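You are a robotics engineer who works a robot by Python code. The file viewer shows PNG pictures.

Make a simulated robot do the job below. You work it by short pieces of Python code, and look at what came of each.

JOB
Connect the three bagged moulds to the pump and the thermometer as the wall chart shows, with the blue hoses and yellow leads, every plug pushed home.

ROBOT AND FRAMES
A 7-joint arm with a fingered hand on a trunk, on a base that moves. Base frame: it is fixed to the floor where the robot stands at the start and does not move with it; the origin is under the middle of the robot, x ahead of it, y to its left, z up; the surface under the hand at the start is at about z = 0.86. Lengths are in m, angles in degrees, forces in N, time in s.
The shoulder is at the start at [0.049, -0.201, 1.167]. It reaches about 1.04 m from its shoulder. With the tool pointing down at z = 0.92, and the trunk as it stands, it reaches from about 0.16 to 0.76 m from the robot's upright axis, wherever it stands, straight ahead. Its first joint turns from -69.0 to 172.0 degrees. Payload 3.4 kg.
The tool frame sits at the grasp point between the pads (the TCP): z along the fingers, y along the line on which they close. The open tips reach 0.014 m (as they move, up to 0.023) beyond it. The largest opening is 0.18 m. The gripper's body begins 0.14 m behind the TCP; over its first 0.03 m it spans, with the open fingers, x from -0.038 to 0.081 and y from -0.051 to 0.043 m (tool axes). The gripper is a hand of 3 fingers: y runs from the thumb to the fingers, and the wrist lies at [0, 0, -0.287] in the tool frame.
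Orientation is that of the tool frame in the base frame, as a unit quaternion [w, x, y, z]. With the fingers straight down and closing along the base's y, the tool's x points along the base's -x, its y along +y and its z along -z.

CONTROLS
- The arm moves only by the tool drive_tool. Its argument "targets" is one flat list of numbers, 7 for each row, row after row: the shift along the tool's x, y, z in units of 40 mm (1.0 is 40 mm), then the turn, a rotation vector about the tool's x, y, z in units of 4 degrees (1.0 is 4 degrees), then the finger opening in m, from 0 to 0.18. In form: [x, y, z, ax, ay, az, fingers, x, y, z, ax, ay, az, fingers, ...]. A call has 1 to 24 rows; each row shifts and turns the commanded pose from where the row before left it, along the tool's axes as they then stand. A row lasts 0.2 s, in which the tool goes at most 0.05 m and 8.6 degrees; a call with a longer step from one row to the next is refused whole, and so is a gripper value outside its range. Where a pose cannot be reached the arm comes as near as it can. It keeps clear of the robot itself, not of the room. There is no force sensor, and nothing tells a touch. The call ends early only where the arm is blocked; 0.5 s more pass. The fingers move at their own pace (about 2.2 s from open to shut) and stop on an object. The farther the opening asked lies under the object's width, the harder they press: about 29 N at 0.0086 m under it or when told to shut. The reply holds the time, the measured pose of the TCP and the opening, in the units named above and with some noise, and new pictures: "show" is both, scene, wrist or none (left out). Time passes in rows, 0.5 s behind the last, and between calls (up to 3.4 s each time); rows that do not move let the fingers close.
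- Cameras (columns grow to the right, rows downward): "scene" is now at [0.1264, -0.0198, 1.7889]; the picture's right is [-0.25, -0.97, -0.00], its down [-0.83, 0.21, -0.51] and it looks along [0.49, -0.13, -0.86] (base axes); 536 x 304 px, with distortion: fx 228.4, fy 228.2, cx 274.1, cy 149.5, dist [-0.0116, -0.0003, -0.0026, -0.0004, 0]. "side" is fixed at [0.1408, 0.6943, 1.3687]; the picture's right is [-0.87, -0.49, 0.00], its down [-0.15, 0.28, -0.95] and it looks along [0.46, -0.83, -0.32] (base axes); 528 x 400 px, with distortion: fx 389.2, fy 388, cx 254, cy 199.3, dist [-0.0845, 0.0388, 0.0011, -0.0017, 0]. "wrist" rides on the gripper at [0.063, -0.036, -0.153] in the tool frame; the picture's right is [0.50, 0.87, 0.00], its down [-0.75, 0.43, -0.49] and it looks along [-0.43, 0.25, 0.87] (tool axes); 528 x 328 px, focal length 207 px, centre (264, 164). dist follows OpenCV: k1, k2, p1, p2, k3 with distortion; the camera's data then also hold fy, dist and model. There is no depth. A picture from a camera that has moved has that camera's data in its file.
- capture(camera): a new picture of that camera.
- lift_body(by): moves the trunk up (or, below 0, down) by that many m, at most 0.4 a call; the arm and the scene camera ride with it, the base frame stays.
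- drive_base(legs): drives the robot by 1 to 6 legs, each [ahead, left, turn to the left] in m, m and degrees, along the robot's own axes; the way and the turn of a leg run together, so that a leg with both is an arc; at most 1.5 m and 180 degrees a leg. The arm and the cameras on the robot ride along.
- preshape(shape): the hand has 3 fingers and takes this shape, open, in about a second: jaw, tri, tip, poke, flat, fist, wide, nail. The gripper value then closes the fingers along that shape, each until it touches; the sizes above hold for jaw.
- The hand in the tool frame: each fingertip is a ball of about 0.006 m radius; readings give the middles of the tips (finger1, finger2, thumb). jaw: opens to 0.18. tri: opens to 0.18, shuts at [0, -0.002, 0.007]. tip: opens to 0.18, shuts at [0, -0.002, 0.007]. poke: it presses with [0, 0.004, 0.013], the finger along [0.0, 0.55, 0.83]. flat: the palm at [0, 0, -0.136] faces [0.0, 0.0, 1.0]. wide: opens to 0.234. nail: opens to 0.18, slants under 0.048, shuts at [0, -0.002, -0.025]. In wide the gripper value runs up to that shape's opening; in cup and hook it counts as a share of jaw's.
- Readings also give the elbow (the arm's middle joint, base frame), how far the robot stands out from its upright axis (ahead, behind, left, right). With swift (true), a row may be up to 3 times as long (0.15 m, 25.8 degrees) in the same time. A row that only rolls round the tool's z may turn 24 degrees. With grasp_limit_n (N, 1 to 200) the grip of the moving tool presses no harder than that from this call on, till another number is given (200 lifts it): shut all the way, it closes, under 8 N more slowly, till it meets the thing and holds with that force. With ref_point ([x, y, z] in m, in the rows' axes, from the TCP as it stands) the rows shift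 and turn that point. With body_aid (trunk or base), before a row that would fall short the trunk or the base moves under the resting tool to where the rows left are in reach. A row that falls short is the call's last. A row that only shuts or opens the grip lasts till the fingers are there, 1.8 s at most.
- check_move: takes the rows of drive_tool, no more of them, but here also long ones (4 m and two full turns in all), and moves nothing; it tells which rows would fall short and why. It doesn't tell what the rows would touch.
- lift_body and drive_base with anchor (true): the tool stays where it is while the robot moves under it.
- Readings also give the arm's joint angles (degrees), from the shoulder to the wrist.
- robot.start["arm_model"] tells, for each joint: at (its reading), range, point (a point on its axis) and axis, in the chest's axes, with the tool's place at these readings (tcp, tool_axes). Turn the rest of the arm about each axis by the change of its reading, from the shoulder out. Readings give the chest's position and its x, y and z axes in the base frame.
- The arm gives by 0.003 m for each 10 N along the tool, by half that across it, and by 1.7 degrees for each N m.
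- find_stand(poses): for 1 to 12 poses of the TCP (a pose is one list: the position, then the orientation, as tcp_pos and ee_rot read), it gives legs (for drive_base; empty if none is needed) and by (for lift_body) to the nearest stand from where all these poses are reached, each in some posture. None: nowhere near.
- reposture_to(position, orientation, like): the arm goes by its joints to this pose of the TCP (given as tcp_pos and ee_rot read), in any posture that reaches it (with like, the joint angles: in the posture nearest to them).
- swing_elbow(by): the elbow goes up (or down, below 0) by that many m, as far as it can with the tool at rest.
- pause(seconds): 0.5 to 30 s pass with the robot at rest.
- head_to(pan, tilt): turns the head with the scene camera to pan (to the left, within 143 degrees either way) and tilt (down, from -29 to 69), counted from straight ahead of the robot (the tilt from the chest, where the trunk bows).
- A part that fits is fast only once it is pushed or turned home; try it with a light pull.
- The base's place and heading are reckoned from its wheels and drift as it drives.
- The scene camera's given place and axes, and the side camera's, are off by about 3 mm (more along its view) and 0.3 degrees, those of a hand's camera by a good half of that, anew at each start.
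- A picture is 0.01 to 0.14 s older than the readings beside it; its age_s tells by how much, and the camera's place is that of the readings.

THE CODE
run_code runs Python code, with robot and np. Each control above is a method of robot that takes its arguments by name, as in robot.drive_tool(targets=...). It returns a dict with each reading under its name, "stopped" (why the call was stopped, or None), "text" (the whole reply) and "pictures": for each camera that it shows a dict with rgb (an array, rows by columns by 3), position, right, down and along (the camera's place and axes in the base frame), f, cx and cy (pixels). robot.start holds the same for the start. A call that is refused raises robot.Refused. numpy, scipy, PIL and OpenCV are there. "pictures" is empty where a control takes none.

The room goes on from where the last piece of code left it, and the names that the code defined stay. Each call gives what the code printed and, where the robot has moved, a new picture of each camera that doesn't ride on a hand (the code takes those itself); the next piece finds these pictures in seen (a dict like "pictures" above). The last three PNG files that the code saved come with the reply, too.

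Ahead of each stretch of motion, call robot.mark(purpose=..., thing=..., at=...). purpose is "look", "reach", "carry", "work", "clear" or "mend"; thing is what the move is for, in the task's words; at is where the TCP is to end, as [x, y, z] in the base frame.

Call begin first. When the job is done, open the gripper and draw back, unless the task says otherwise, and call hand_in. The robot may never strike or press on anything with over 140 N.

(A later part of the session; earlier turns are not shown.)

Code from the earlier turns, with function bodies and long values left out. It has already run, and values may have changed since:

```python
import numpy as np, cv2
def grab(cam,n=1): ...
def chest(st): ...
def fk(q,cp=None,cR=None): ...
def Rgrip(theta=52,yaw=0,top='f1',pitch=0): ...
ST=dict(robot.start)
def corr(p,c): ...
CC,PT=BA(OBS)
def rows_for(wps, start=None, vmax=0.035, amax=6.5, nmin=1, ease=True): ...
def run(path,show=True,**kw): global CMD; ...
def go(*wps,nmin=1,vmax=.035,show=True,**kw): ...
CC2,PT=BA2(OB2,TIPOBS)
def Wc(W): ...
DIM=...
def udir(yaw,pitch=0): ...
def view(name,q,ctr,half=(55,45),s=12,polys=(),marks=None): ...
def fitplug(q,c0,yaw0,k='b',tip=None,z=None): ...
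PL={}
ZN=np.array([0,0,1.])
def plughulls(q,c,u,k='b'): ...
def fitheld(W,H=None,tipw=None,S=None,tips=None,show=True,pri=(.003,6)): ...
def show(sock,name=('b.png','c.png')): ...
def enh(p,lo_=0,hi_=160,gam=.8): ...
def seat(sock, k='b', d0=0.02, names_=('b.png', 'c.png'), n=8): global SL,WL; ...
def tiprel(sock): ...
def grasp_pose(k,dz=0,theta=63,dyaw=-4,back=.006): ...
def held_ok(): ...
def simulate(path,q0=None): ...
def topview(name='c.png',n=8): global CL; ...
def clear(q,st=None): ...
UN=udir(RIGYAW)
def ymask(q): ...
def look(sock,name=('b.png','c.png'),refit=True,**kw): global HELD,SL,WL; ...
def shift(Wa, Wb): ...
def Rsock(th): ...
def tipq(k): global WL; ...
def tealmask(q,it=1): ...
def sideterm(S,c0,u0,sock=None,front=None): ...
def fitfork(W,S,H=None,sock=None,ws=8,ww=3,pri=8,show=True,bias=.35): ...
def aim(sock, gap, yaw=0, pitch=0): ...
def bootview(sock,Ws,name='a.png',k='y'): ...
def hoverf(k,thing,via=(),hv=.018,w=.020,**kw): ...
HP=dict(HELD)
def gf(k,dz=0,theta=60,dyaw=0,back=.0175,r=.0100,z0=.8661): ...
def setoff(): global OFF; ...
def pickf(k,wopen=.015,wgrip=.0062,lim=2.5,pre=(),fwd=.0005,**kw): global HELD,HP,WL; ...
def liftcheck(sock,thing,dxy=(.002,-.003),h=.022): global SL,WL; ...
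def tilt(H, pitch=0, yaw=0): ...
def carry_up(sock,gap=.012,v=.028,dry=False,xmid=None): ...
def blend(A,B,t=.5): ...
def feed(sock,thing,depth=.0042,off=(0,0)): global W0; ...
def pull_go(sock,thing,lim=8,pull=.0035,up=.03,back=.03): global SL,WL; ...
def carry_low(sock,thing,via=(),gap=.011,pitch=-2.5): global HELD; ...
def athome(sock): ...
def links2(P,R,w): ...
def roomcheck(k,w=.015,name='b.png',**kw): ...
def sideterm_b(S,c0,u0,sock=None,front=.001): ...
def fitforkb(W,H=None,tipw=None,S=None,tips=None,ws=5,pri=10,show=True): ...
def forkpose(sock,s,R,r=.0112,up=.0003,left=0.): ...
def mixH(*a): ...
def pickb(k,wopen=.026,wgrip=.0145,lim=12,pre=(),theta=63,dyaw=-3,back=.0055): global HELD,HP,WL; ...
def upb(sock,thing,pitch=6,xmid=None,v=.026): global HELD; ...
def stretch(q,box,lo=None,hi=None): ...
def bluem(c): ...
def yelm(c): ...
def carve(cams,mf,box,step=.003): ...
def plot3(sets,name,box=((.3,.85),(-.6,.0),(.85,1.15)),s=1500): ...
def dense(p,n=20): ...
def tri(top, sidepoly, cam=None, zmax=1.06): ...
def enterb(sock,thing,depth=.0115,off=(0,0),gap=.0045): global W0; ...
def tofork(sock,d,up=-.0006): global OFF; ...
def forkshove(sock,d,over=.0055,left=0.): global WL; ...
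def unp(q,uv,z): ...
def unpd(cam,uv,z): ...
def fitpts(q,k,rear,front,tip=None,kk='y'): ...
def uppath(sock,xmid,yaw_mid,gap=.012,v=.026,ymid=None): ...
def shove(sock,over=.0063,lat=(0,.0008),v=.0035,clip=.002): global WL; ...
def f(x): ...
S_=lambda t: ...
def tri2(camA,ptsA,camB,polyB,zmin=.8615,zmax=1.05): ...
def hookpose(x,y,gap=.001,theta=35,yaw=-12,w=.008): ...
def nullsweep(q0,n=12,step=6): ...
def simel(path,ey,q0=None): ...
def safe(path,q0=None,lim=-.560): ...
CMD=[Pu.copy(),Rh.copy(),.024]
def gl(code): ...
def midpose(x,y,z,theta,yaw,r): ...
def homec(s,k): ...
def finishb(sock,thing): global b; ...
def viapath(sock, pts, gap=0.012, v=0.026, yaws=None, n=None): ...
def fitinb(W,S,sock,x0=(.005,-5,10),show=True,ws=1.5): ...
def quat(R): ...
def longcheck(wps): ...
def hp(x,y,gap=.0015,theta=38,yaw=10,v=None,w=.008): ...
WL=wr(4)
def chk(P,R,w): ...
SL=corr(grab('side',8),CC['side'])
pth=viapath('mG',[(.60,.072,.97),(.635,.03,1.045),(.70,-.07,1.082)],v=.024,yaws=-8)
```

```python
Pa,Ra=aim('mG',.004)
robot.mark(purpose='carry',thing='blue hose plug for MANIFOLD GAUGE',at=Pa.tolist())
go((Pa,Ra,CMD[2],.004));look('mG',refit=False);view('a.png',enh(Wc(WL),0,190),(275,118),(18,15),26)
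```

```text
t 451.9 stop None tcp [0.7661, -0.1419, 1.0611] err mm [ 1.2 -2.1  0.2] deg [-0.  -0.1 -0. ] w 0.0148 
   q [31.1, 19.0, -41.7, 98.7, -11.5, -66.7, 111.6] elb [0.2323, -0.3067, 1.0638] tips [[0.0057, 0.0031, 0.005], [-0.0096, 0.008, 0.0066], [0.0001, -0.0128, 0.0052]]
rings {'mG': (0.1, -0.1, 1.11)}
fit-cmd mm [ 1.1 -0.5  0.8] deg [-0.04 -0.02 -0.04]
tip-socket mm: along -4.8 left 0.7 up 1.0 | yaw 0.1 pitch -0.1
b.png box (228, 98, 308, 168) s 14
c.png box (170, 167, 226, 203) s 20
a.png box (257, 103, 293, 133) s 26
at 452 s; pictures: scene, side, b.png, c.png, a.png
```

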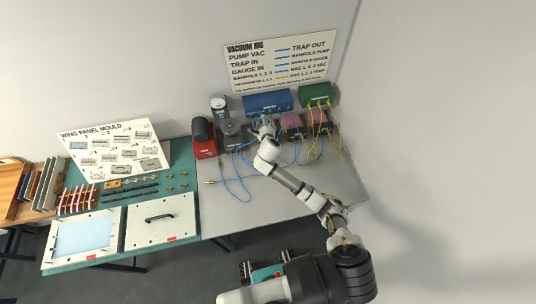

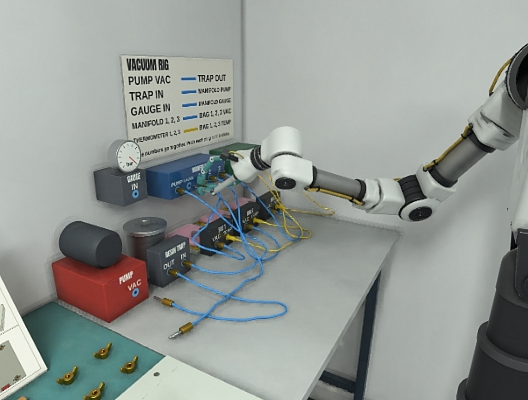

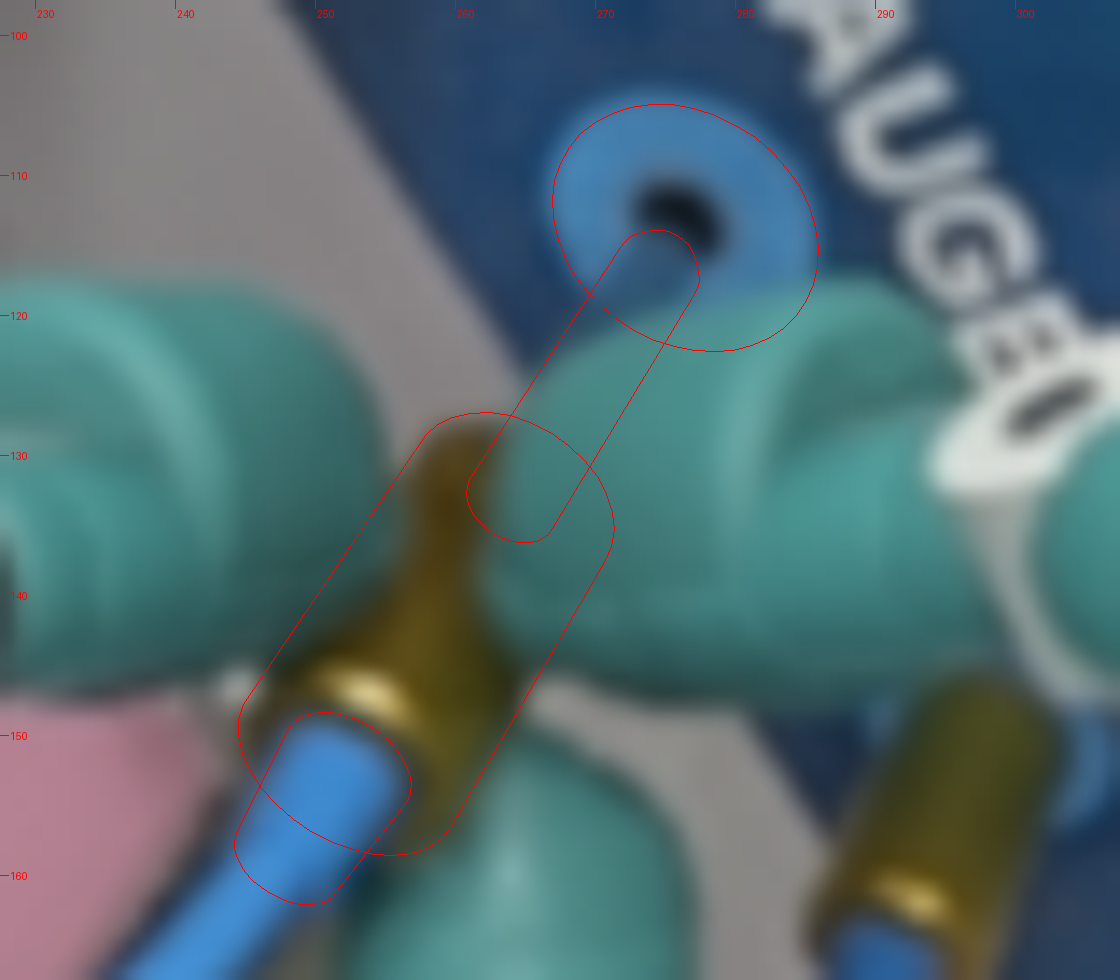

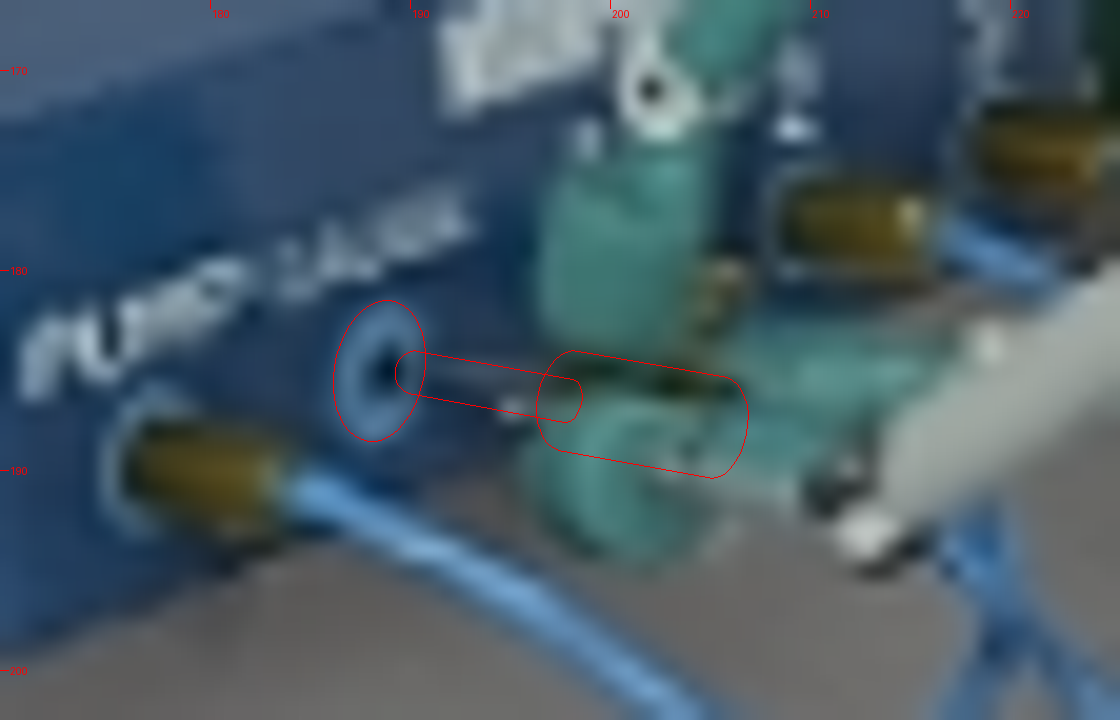

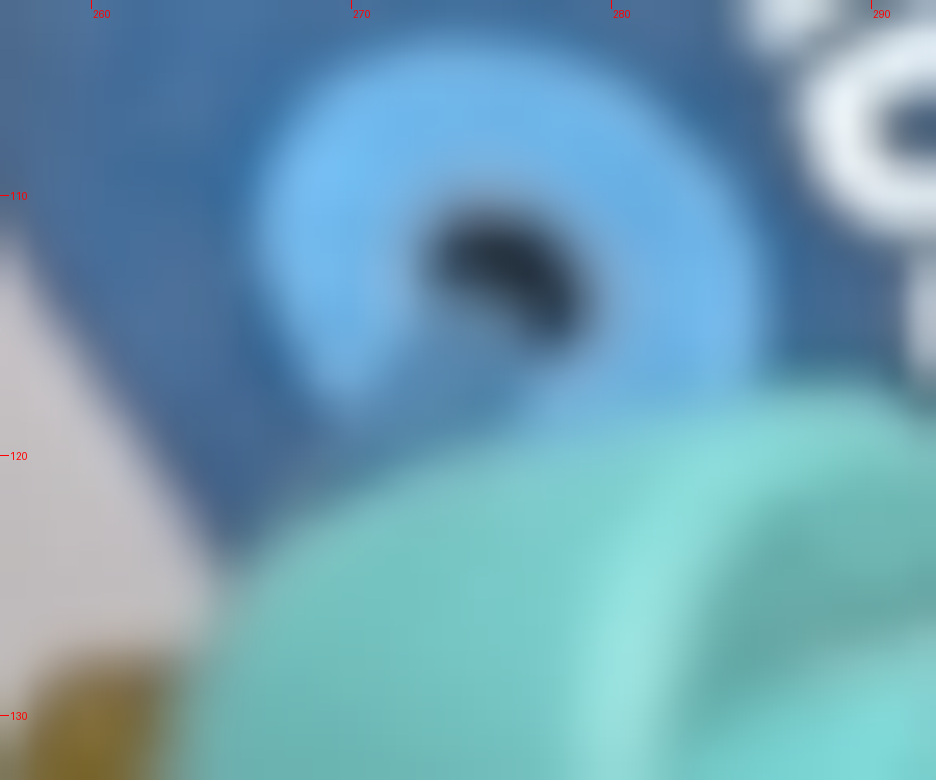

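```python
d=enterb('mG','blue hose plug at MANIFOLD GAUGE',off=(.0003,.0002));print(d)
```

```text
t 453.4 stop None tcp [0.7811, -0.1434, 1.0593] err mm [-0.1 -3.  -0.8] deg [-0.1  0.   0. ] w 0.0149 
   q [32.6, 18.2, -41.5, 95.5, -11.0, -65.1, 111.2] elb [0.2412, -0.3021, 1.0704] tips [[0.0057, 0.0031, 0.005], [-0.0096, 0.008, 0.0066], [0.0001, -0.0128, 0.0052]]
fit-cmd mm [-0.  -1.2  0.1] deg [-0.09  0.    0.05]
held dx mm [-1.5  0.2  1.5] yaw,pitch [-1.2  1.5] tipdist [10.  11.5 11.5] tool c [-2.5 -1.3  8.8] u [0.445 0.214 0.87 ]
tip-socket mm: along 8.8 left -1.2 up 2.0 | yaw -1.1 pitch 1.5
b.png box (228, 98, 308, 168) s 14
c.png box (170, 167, 226, 203) s 20
tips (along,left,up) mm
 [[-32.8  -0.1  10.9]
 [-37.1 -11.7   0.6]
 [-38.   11.2  -0.5]]
0.008840117600538294
at 453 s; pictures: scene, side, b.png, c.png
```

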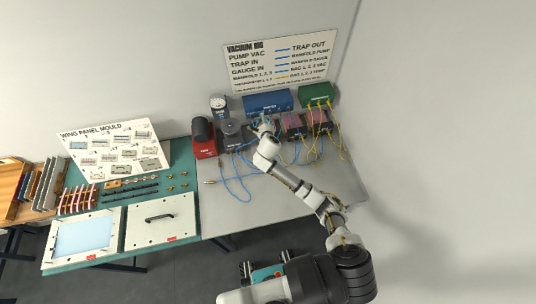

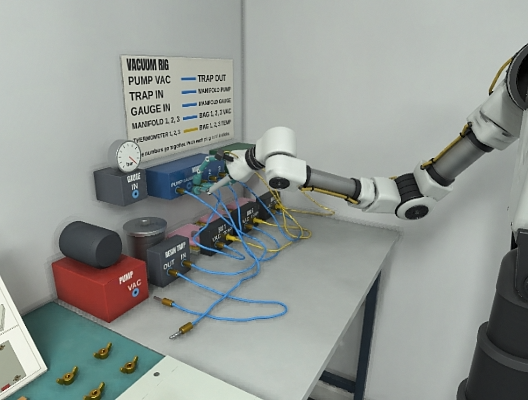

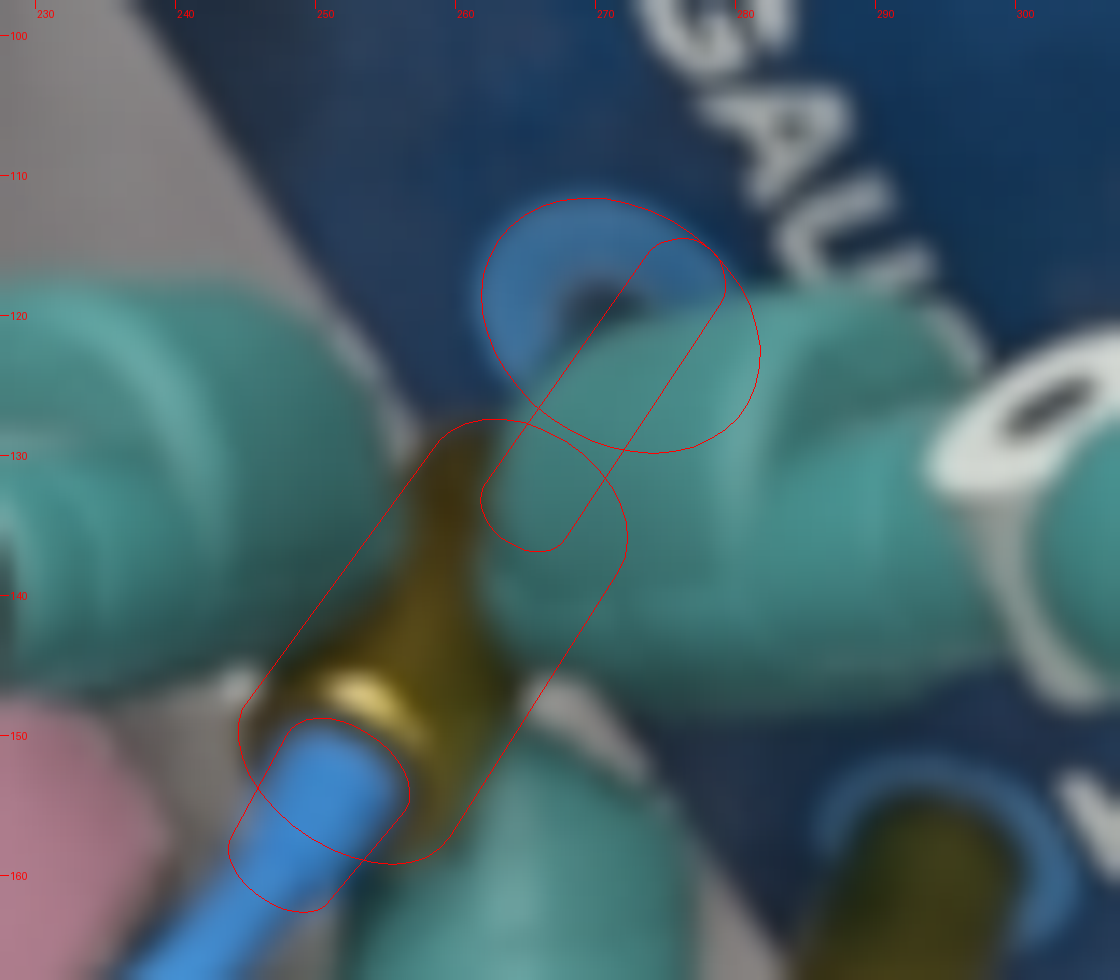

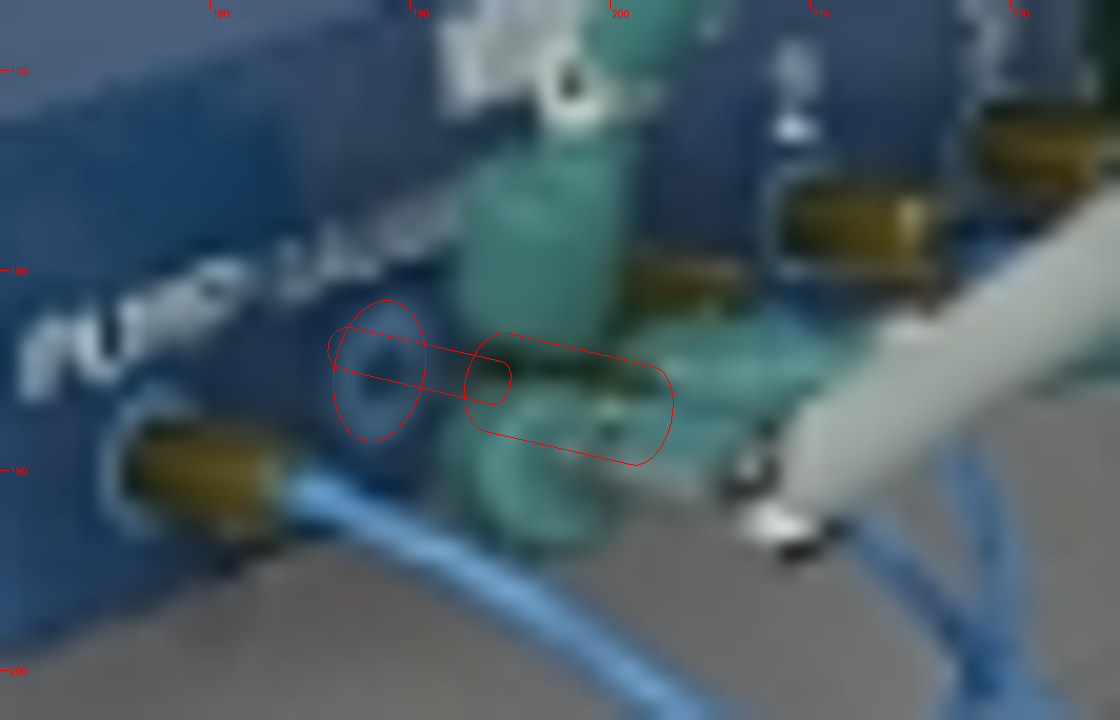

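```python
print(DIM)
topview('c.png')
```

```text
{'b': {'L': 0.026, 'R': 0.0071, 'PL': 0.0297, 'PR': 0.0031, 'BL': 0.0085, 'BR': 0.0041, 'BR2': 0.0033}, 'y': {'L': 0.026, 'R': 0.006, 'PL': 0.0137, 'PR': 0.0018, 'BL': 0.0085, 'BR': 0.0039, 'BR2': 0.003}}
at 453 s; pictures: c.png
```

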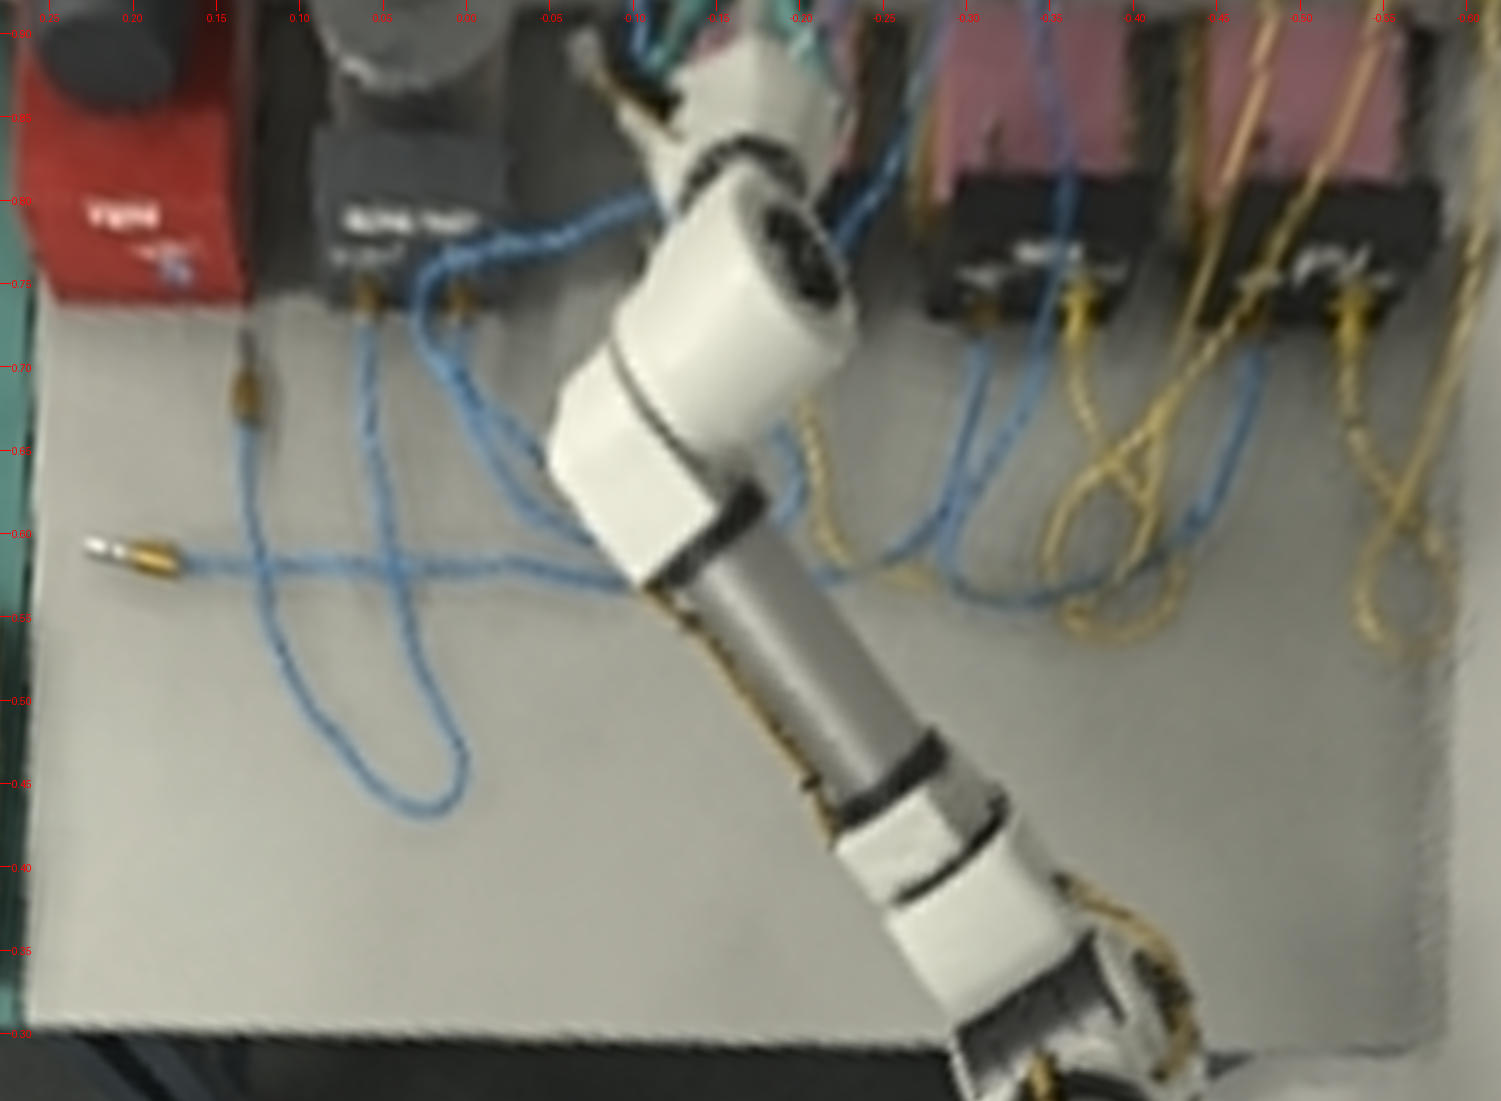

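```python
robot.mark(purpose='work',thing='blue hose plug at MANIFOLD GAUGE',at=(CMD[0]+UN*.003).tolist())
go((CMD[0]+UN*.003,CMD[1],CMD[2],.003));o=seat('mG',d0=.012);tiprel('mG');print('arm gives',-(WL['fit'][0]-CMD[0])@UN*1e3)
```

```text
t 454.5 stop None tcp [0.7839, -0.1417, 1.061] err mm [-0.3 -1.2  0.9] deg [-0.1  0.   0.2] w 0.0149 
   q [32.9, 18.0, -41.5, 94.9, -10.8, -64.8, 111.1] elb [0.2428, -0.3002, 1.073] tips [[0.0049, 0.0025, 0.0055], [-0.0109, 0.0079, 0.0068], [0.0002, -0.0133, 0.0066]]
fit-cmd mm [ 0.2 -1.1  0.9] deg [-0.16  0.05  0.13]
depth mm wrist 12.8 side 3.8 | tips along [-29.5 -34.2 -33.6]
b.png box (212, 104, 302, 180) s 12
c.png box (170, 167, 226, 203) s 18
tips (along,left,up) mm
 [[-29.5   0.2  10.6]
 [-34.2 -12.1   0.3]
 [-33.6  11.8  -0.5]]
arm gives -0.2702323302788234
at 454 s; pictures: scene, side, b.png, c.png
```

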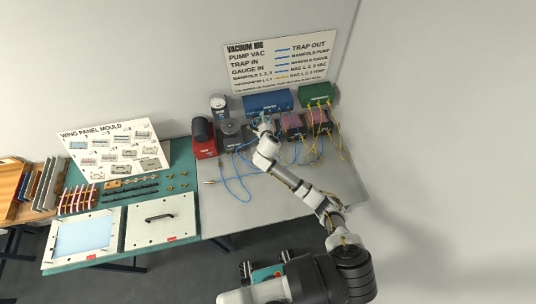

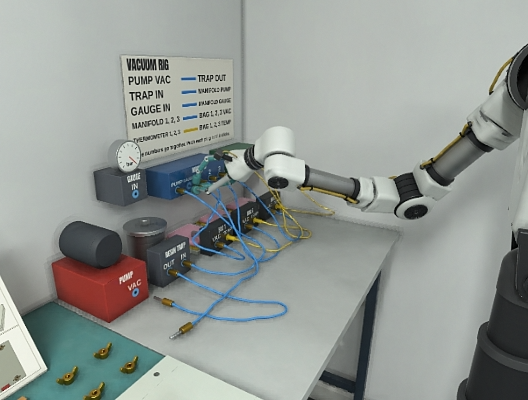

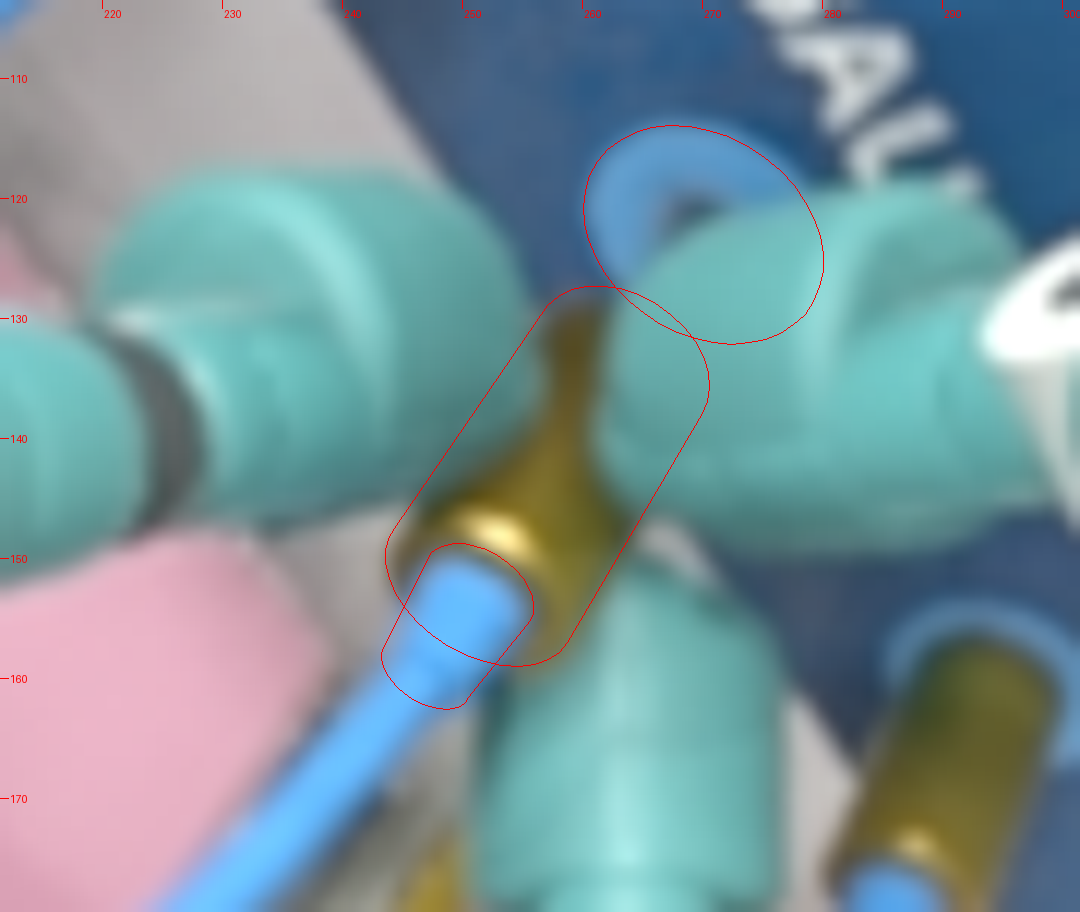

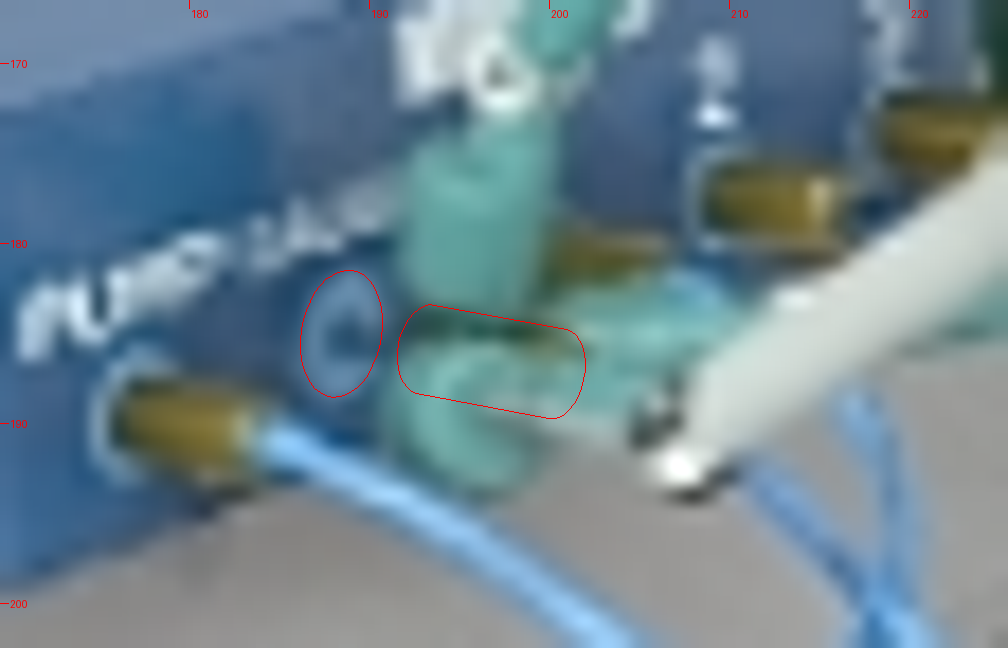

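```python
robot.mark(purpose='work',thing='blue hose plug at MANIFOLD GAUGE',at=(PT['mG']-UN*.032+ZN*.008).tolist())
d2=tofork('mG',.012)
if .009<d2<.0155: print('home',forkshove('mG',d2+.0005))
else: print('depth odd',d2)
```

```text
t 456.1 stop None tcp [0.7661, -0.1418, 1.0592] err mm [-0.4 -1.2 -0.3] deg [0.2 0.  0.1] w 0.0253 
   q [31.7, 20.5, -40.8, 99.7, -5.7, -66.1, 107.6] elb [0.2366, -0.3152, 1.0693] tips [[0.0149, 0.0096, 0.0066], [-0.0165, 0.0094, 0.007], [0.0, -0.0181, 0.0069]]
fit-cmd mm [ 0.3 -1.2  0.5] deg [0.19 0.03 0.11]
depth mm wrist 11.5 side 8.8 | tips along [-39.9 -53.2 -53.1]
b.png box (221, 93, 311, 169) s 12
c.png box (170, 167, 226, 203) s 18
tips (along,left,up) mm
 [[-39.9  -1.1  19.4]
 [-53.2 -16.6  -4.5]
 [-53.1  15.5  -3.8]]
trim [ 0.5  0.4 -0. ]
fit-cmd mm [-0.  -1.1  0.6] deg [0.13 0.02 0.07]
tips (along,left,up) mm
 [[-45.4  -0.2  10.5]
 [-51.5  -8.3   0.5]
 [-51.2   9.6   0.6]]
t 459.8 stop None tcp [0.7902, -0.1404, 1.0625] err mm [-6.1  0.8  3.3] deg [0.1 0.3 0.1] w 0.0106 
   q [34.9, 19.4, -41.3, 94.4, -4.1, -64.1, 107.1] elb [0.2504, -0.309, 1.0798] tips [[0.0051, 0.0029, 0.0057], [-0.0102, 0.0033, 0.0061], [0.0009, -0.0102, 0.0062]]
fit-cmd mm [-6.3  0.1  3.8] deg [0.14 0.22 0.11]
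tips (along,left,up) mm
 [[-23.5   1.   12.6]
 [-29.7  -7.    1.1]
 [-28.2  10.3   3.6]]
advance 29.3, arm gives 6.3
t.png box (231, 119, 281, 169) s 14
home True
at 460 s; pictures: scene, side, c.png, t.png, a.png
```

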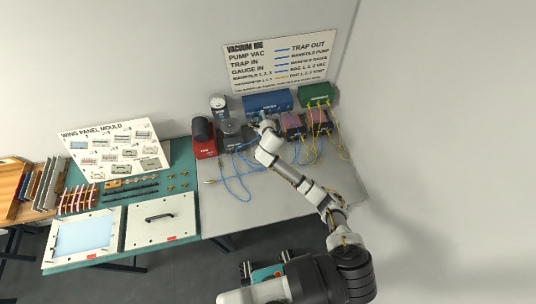

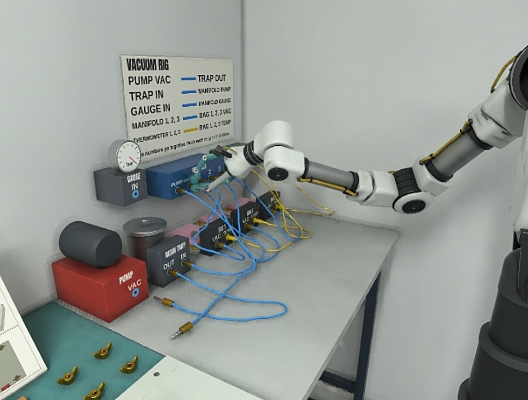

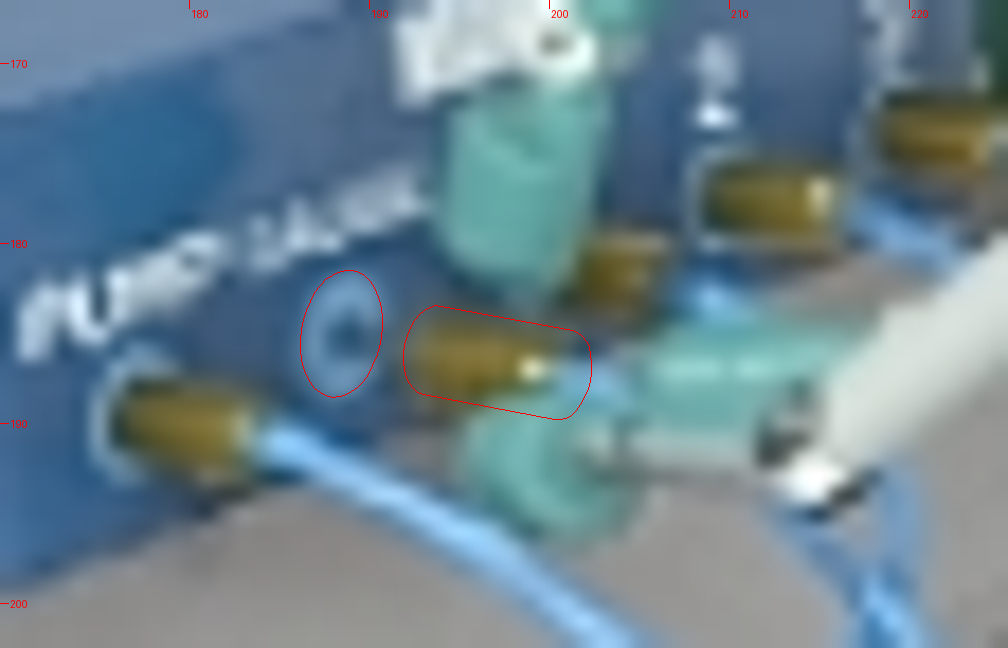

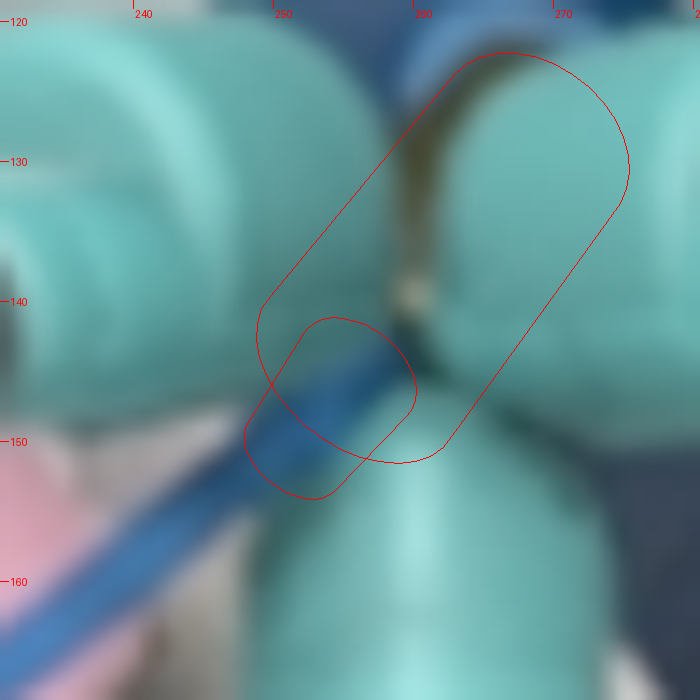

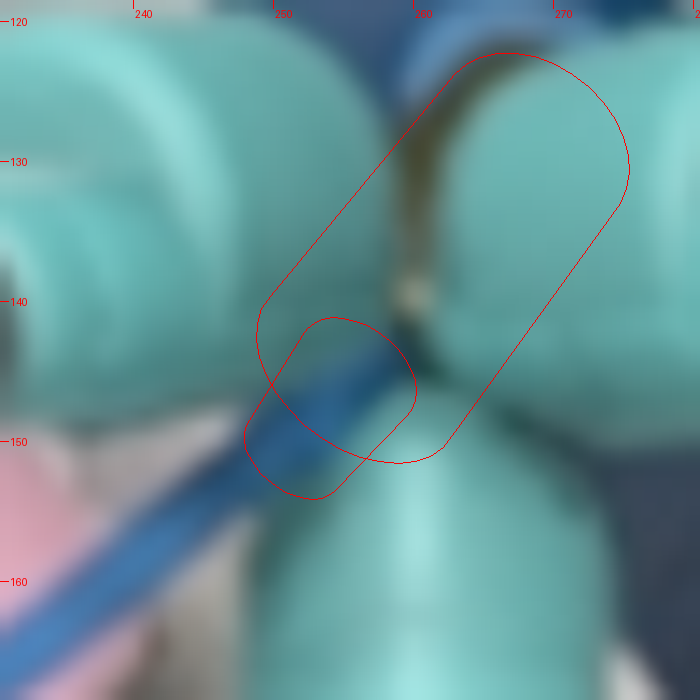

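```python
b=pull_go('mG','blue hose plug at MANIFOLD GAUGE',lim=6,pull=.0045)
print([(np.round(x[0],3),x[2]) for x in b]);print(ST['joint angles'],ST['elbow'])
o=seat('mG','b',d0=.03)
```

```text
pull: hand moved -2.3, arm gives 2.2
fit-cmd mm [ 0.9 -0.4 -0.4] deg [0.16 0.07 0.18]
depth mm wrist 30.8 side 25.2 | tips along [-20.  -32.3 -33.9]
b.png box (222, 94, 312, 170) s 12
c.png box (170, 167, 226, 203) s 18
t.png box (234, 116, 284, 166) s 14
t.png box (236, 115, 286, 165) s 14
[(array([ 0.771, -0.141,  1.068]), 0.028), (array([ 0.756, -0.14 ,  1.089]), 0.028)]
[33.8, 19.7, -41.0, 95.9, -4.7, -64.3, 107.2] [0.2458, -0.3116, 1.0766]
fit-cmd mm [ 0.9 -0.4 -0.4] deg [0.16 0.07 0.18]
depth mm wrist 30.8 side 25.2 | tips along [-20.  -32.3 -33.9]
b.png box (222, 94, 312, 170) s 12
c.png box (170, 167, 226, 203) s 18
at 462 s; pictures: scene, side, a.png, b.png, c.png
```

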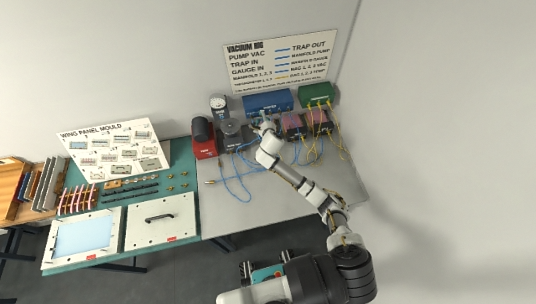

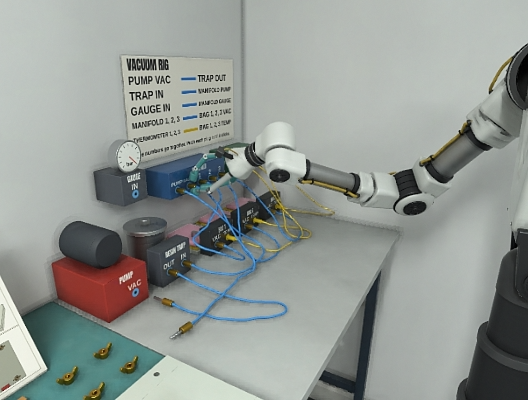

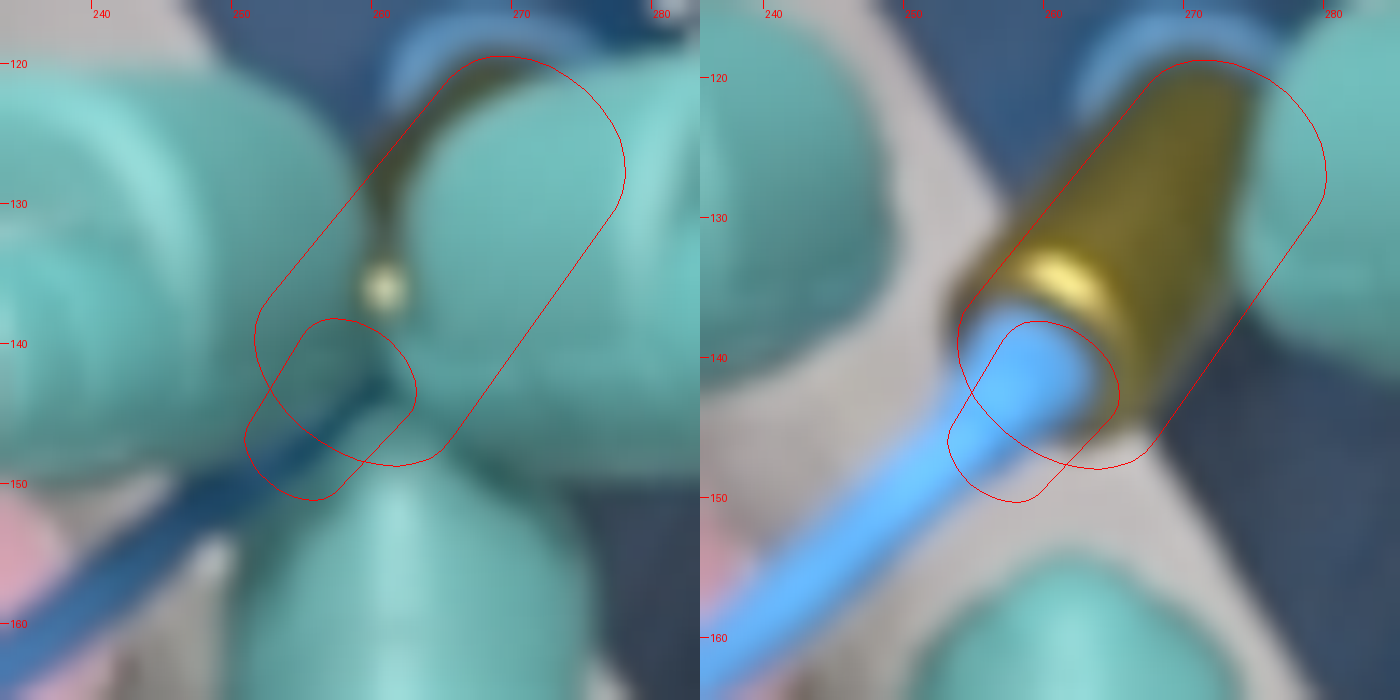

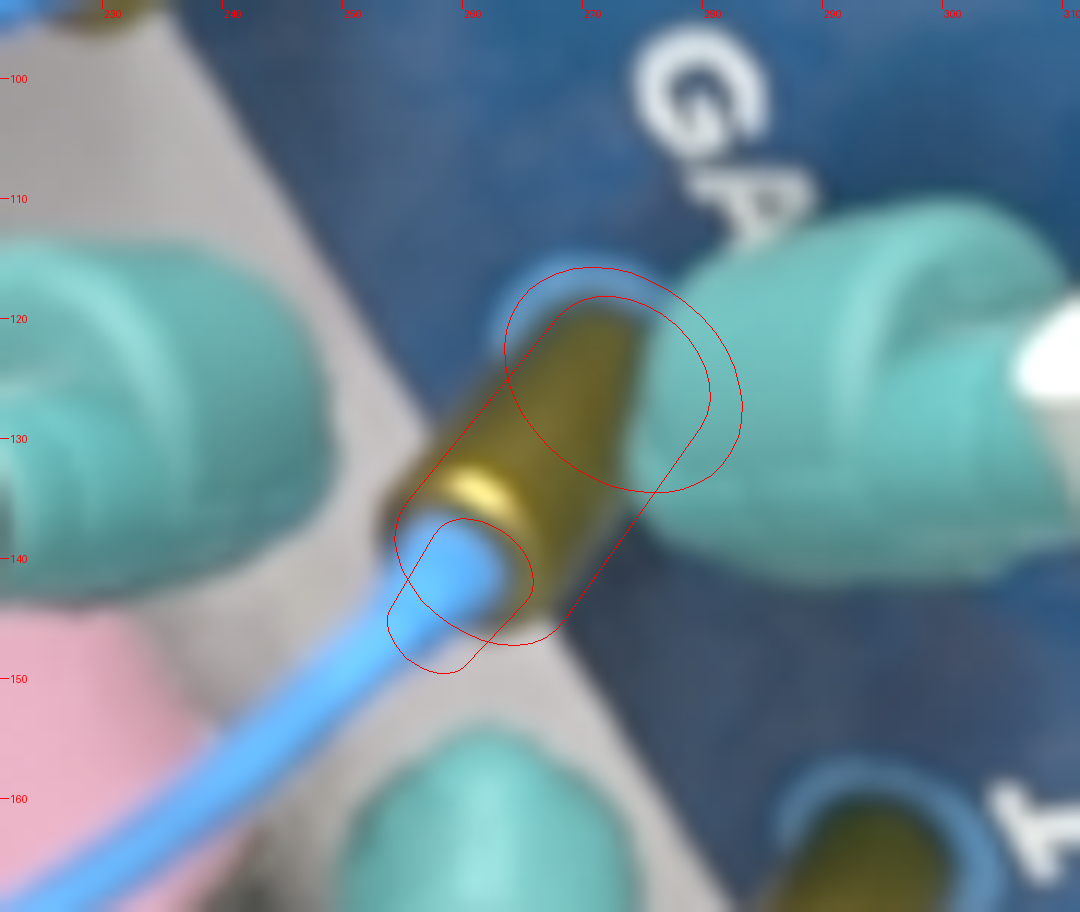

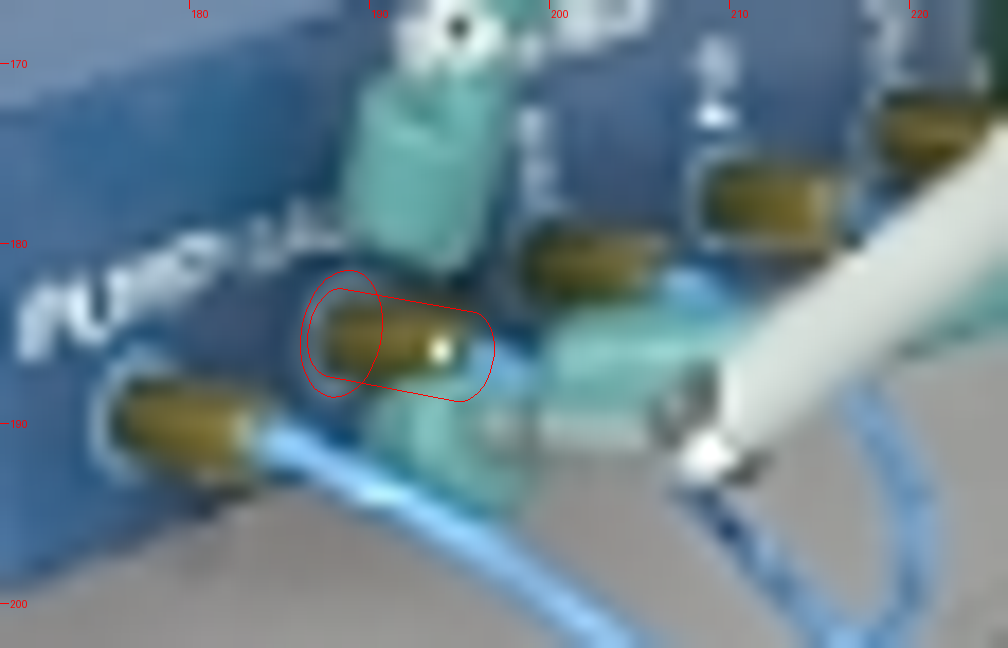

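```python
PL['A0']=fitplug(SL,np.array([.585,.187,.8671]),80.);print(PL['A0'])
PL['B0']=fitplug(SL,np.array([.683,.132,.8671]),0.);print(PL['B0'])
view('b.png',SL,(210,280),(90,70),8,polys=plughulls(SL,PL['A0'][0],udir(PL['A0'][1]),'b')[:2]+plughulls(SL,PL['B0'][0],udir(PL['B0'][1]),'b')[:2])
for th,dy in ((63,-3),(60,-5)):
    Pg,Rg=grasp_pose('A0',dz=.017,dyaw=dy,theta=th)
    via=list(b)+[(np.array([.69,-.07,1.10]),Rgrip(58,10),.026),(np.array([.625,.06,1.06]),Rgrip(57,35),.026),(np.array([.59,.15,.97]),Rgrip(59,62),.026)]
    path=rows_for(via+[(Pg+[0,0,.022],Rg,.026),(Pg,Rg,.026,.015)]);qs=simulate(path)
    for p,q_ in list(zip(path,qs))[::3]: print(p[0].round(3),clear(q_))
    print('end',clear(qs[-1]),len(path))
    c_,r_=chest(ST);p_,R_,pts,ax=fk(qs[-1],c_,r_);print(pts.round(3))
```

```text
(array([0.5853, 0.181 , 0.8671]), np.float64(81.81199423616962))
(array([0.6791, 0.1308, 0.8671]), np.float64(0.47911275340086246))
b.png box (120, 210, 300, 350) s 8
[ 0.781 -0.141  1.062] {'low': 0.246, 'ymin': -0.383, 'elbow': array([ 0.24, -0.31,  1.07]), 'q': array([ 33.,  20., -41.,  97.,  -5., -65., 107.])}
[ 0.742 -0.125  1.092] {'low': 0.279, 'ymin': -0.393, 'elbow': array([ 0.23, -0.32,  1.07]), 'q': array([ 32.,  21., -41., 107.,  -3., -72., 105.])}
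[ 0.68  -0.049  1.094] {'low': 0.294, 'ymin': -0.399, 'elbow': array([ 0.22, -0.33,  1.06]), 'q': array([ 30.,  22., -45., 117.,   3., -74., 100.])}
[0.637 0.037 1.067] {'low': 0.278, 'ymin': -0.402, 'elbow': array([ 0.21, -0.33,  1.06]), 'q': array([ 29.,  23., -50., 119.,  11., -67.,  92.])}
[0.607 0.105 1.015] {'low': 0.238, 'ymin': -0.415, 'elbow': array([ 0.22, -0.34,  1.07]), 'q': array([ 30.,  26., -56., 114.,  24., -51.,  79.])}
[0.588 0.156 0.953] {'low': 0.191, 'ymin': -0.423, 'elbow': array([ 0.25, -0.35,  1.1 ]), 'q': array([ 39.,  27., -67., 103.,  50., -34.,  55.])}
[0.584 0.172 0.899] {'low': 0.108, 'ymin': -0.411, 'elbow': array([ 0.29, -0.34,  1.13]), 'q': array([ 48.,  25., -76.,  88.,  91., -27.,  16.])}
end {'low': 0.1, 'ymin': -0.408, 'elbow': array([ 0.29, -0.34,  1.13]), 'q': array([ 47.,  25., -76.,  87.,  92., -27.,  14.])} 20
[[ 0.02  -0.129  1.37 ]
 [ 0.02  -0.203  1.369]
 [ 0.097 -0.252  1.298]
 [ 0.291 -0.338  1.129]
 [ 0.369 -0.255  1.096]
 [ 0.531 -0.078  1.024]
 [ 0.541 -0.03   0.999]]
[ 0.78  -0.141  1.062] {'low': 0.246, 'ymin': -0.383, 'elbow': array([ 0.24, -0.31,  1.07]), 'q': array([ 33.,  20., -41.,  97.,  -5., -65., 107.])}
[ 0.739 -0.123  1.092] {'low': 0.28, 'ymin': -0.394, 'elbow': array([ 0.23, -0.32,  1.07]), 'q': array([ 32.,  21., -41., 108.,  -3., -72., 105.])}
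[ 0.677 -0.043  1.092] {'low': 0.292, 'ymin': -0.4, 'elbow': array([ 0.22, -0.33,  1.06]), 'q': array([ 30.,  23., -45., 118.,   4., -74., 100.])}
[0.632 0.046 1.064] {'low': 0.276, 'ymin': -0.402, 'elbow': array([ 0.22, -0.33,  1.06]), 'q': array([ 29.,  23., -51., 119.,  12., -66.,  91.])}
[0.604 0.114 1.006] {'low': 0.232, 'ymin': -0.416, 'elbow': array([ 0.22, -0.35,  1.07]), 'q': array([ 31.,  26., -57., 113.,  27., -49.,  76.])}
[0.587 0.163 0.938] {'low': 0.175, 'ymin': -0.421, 'elbow': array([ 0.27, -0.35,  1.11]), 'q': array([ 42.,  27., -70., 100.,  58., -32.,  48.])}
[0.584 0.172 0.892] {'low': 0.117, 'ymin': -0.407, 'elbow': array([ 0.29, -0.34,  1.12]), 'q': array([ 46.,  25., -76.,  90.,  79., -28.,  27.])}
end {'low': 0.117, 'ymin': -0.407, 'elbow': array([ 0.29, -0.34,  1.12]), 'q': array([ 46.,  25., -76.,  90.,  79., -28.,  27.])} 19
[[ 0.02  -0.129  1.37 ]
 [ 0.02  -0.203  1.369]
 [ 0.096 -0.252  1.297]
 [ 0.287 -0.337  1.125]
 [ 0.361 -0.251  1.093]
 [ 0.524 -0.069  1.038]
 [ 0.535 -0.023  1.01 ]]
at 462 s; pictures: b.png
```

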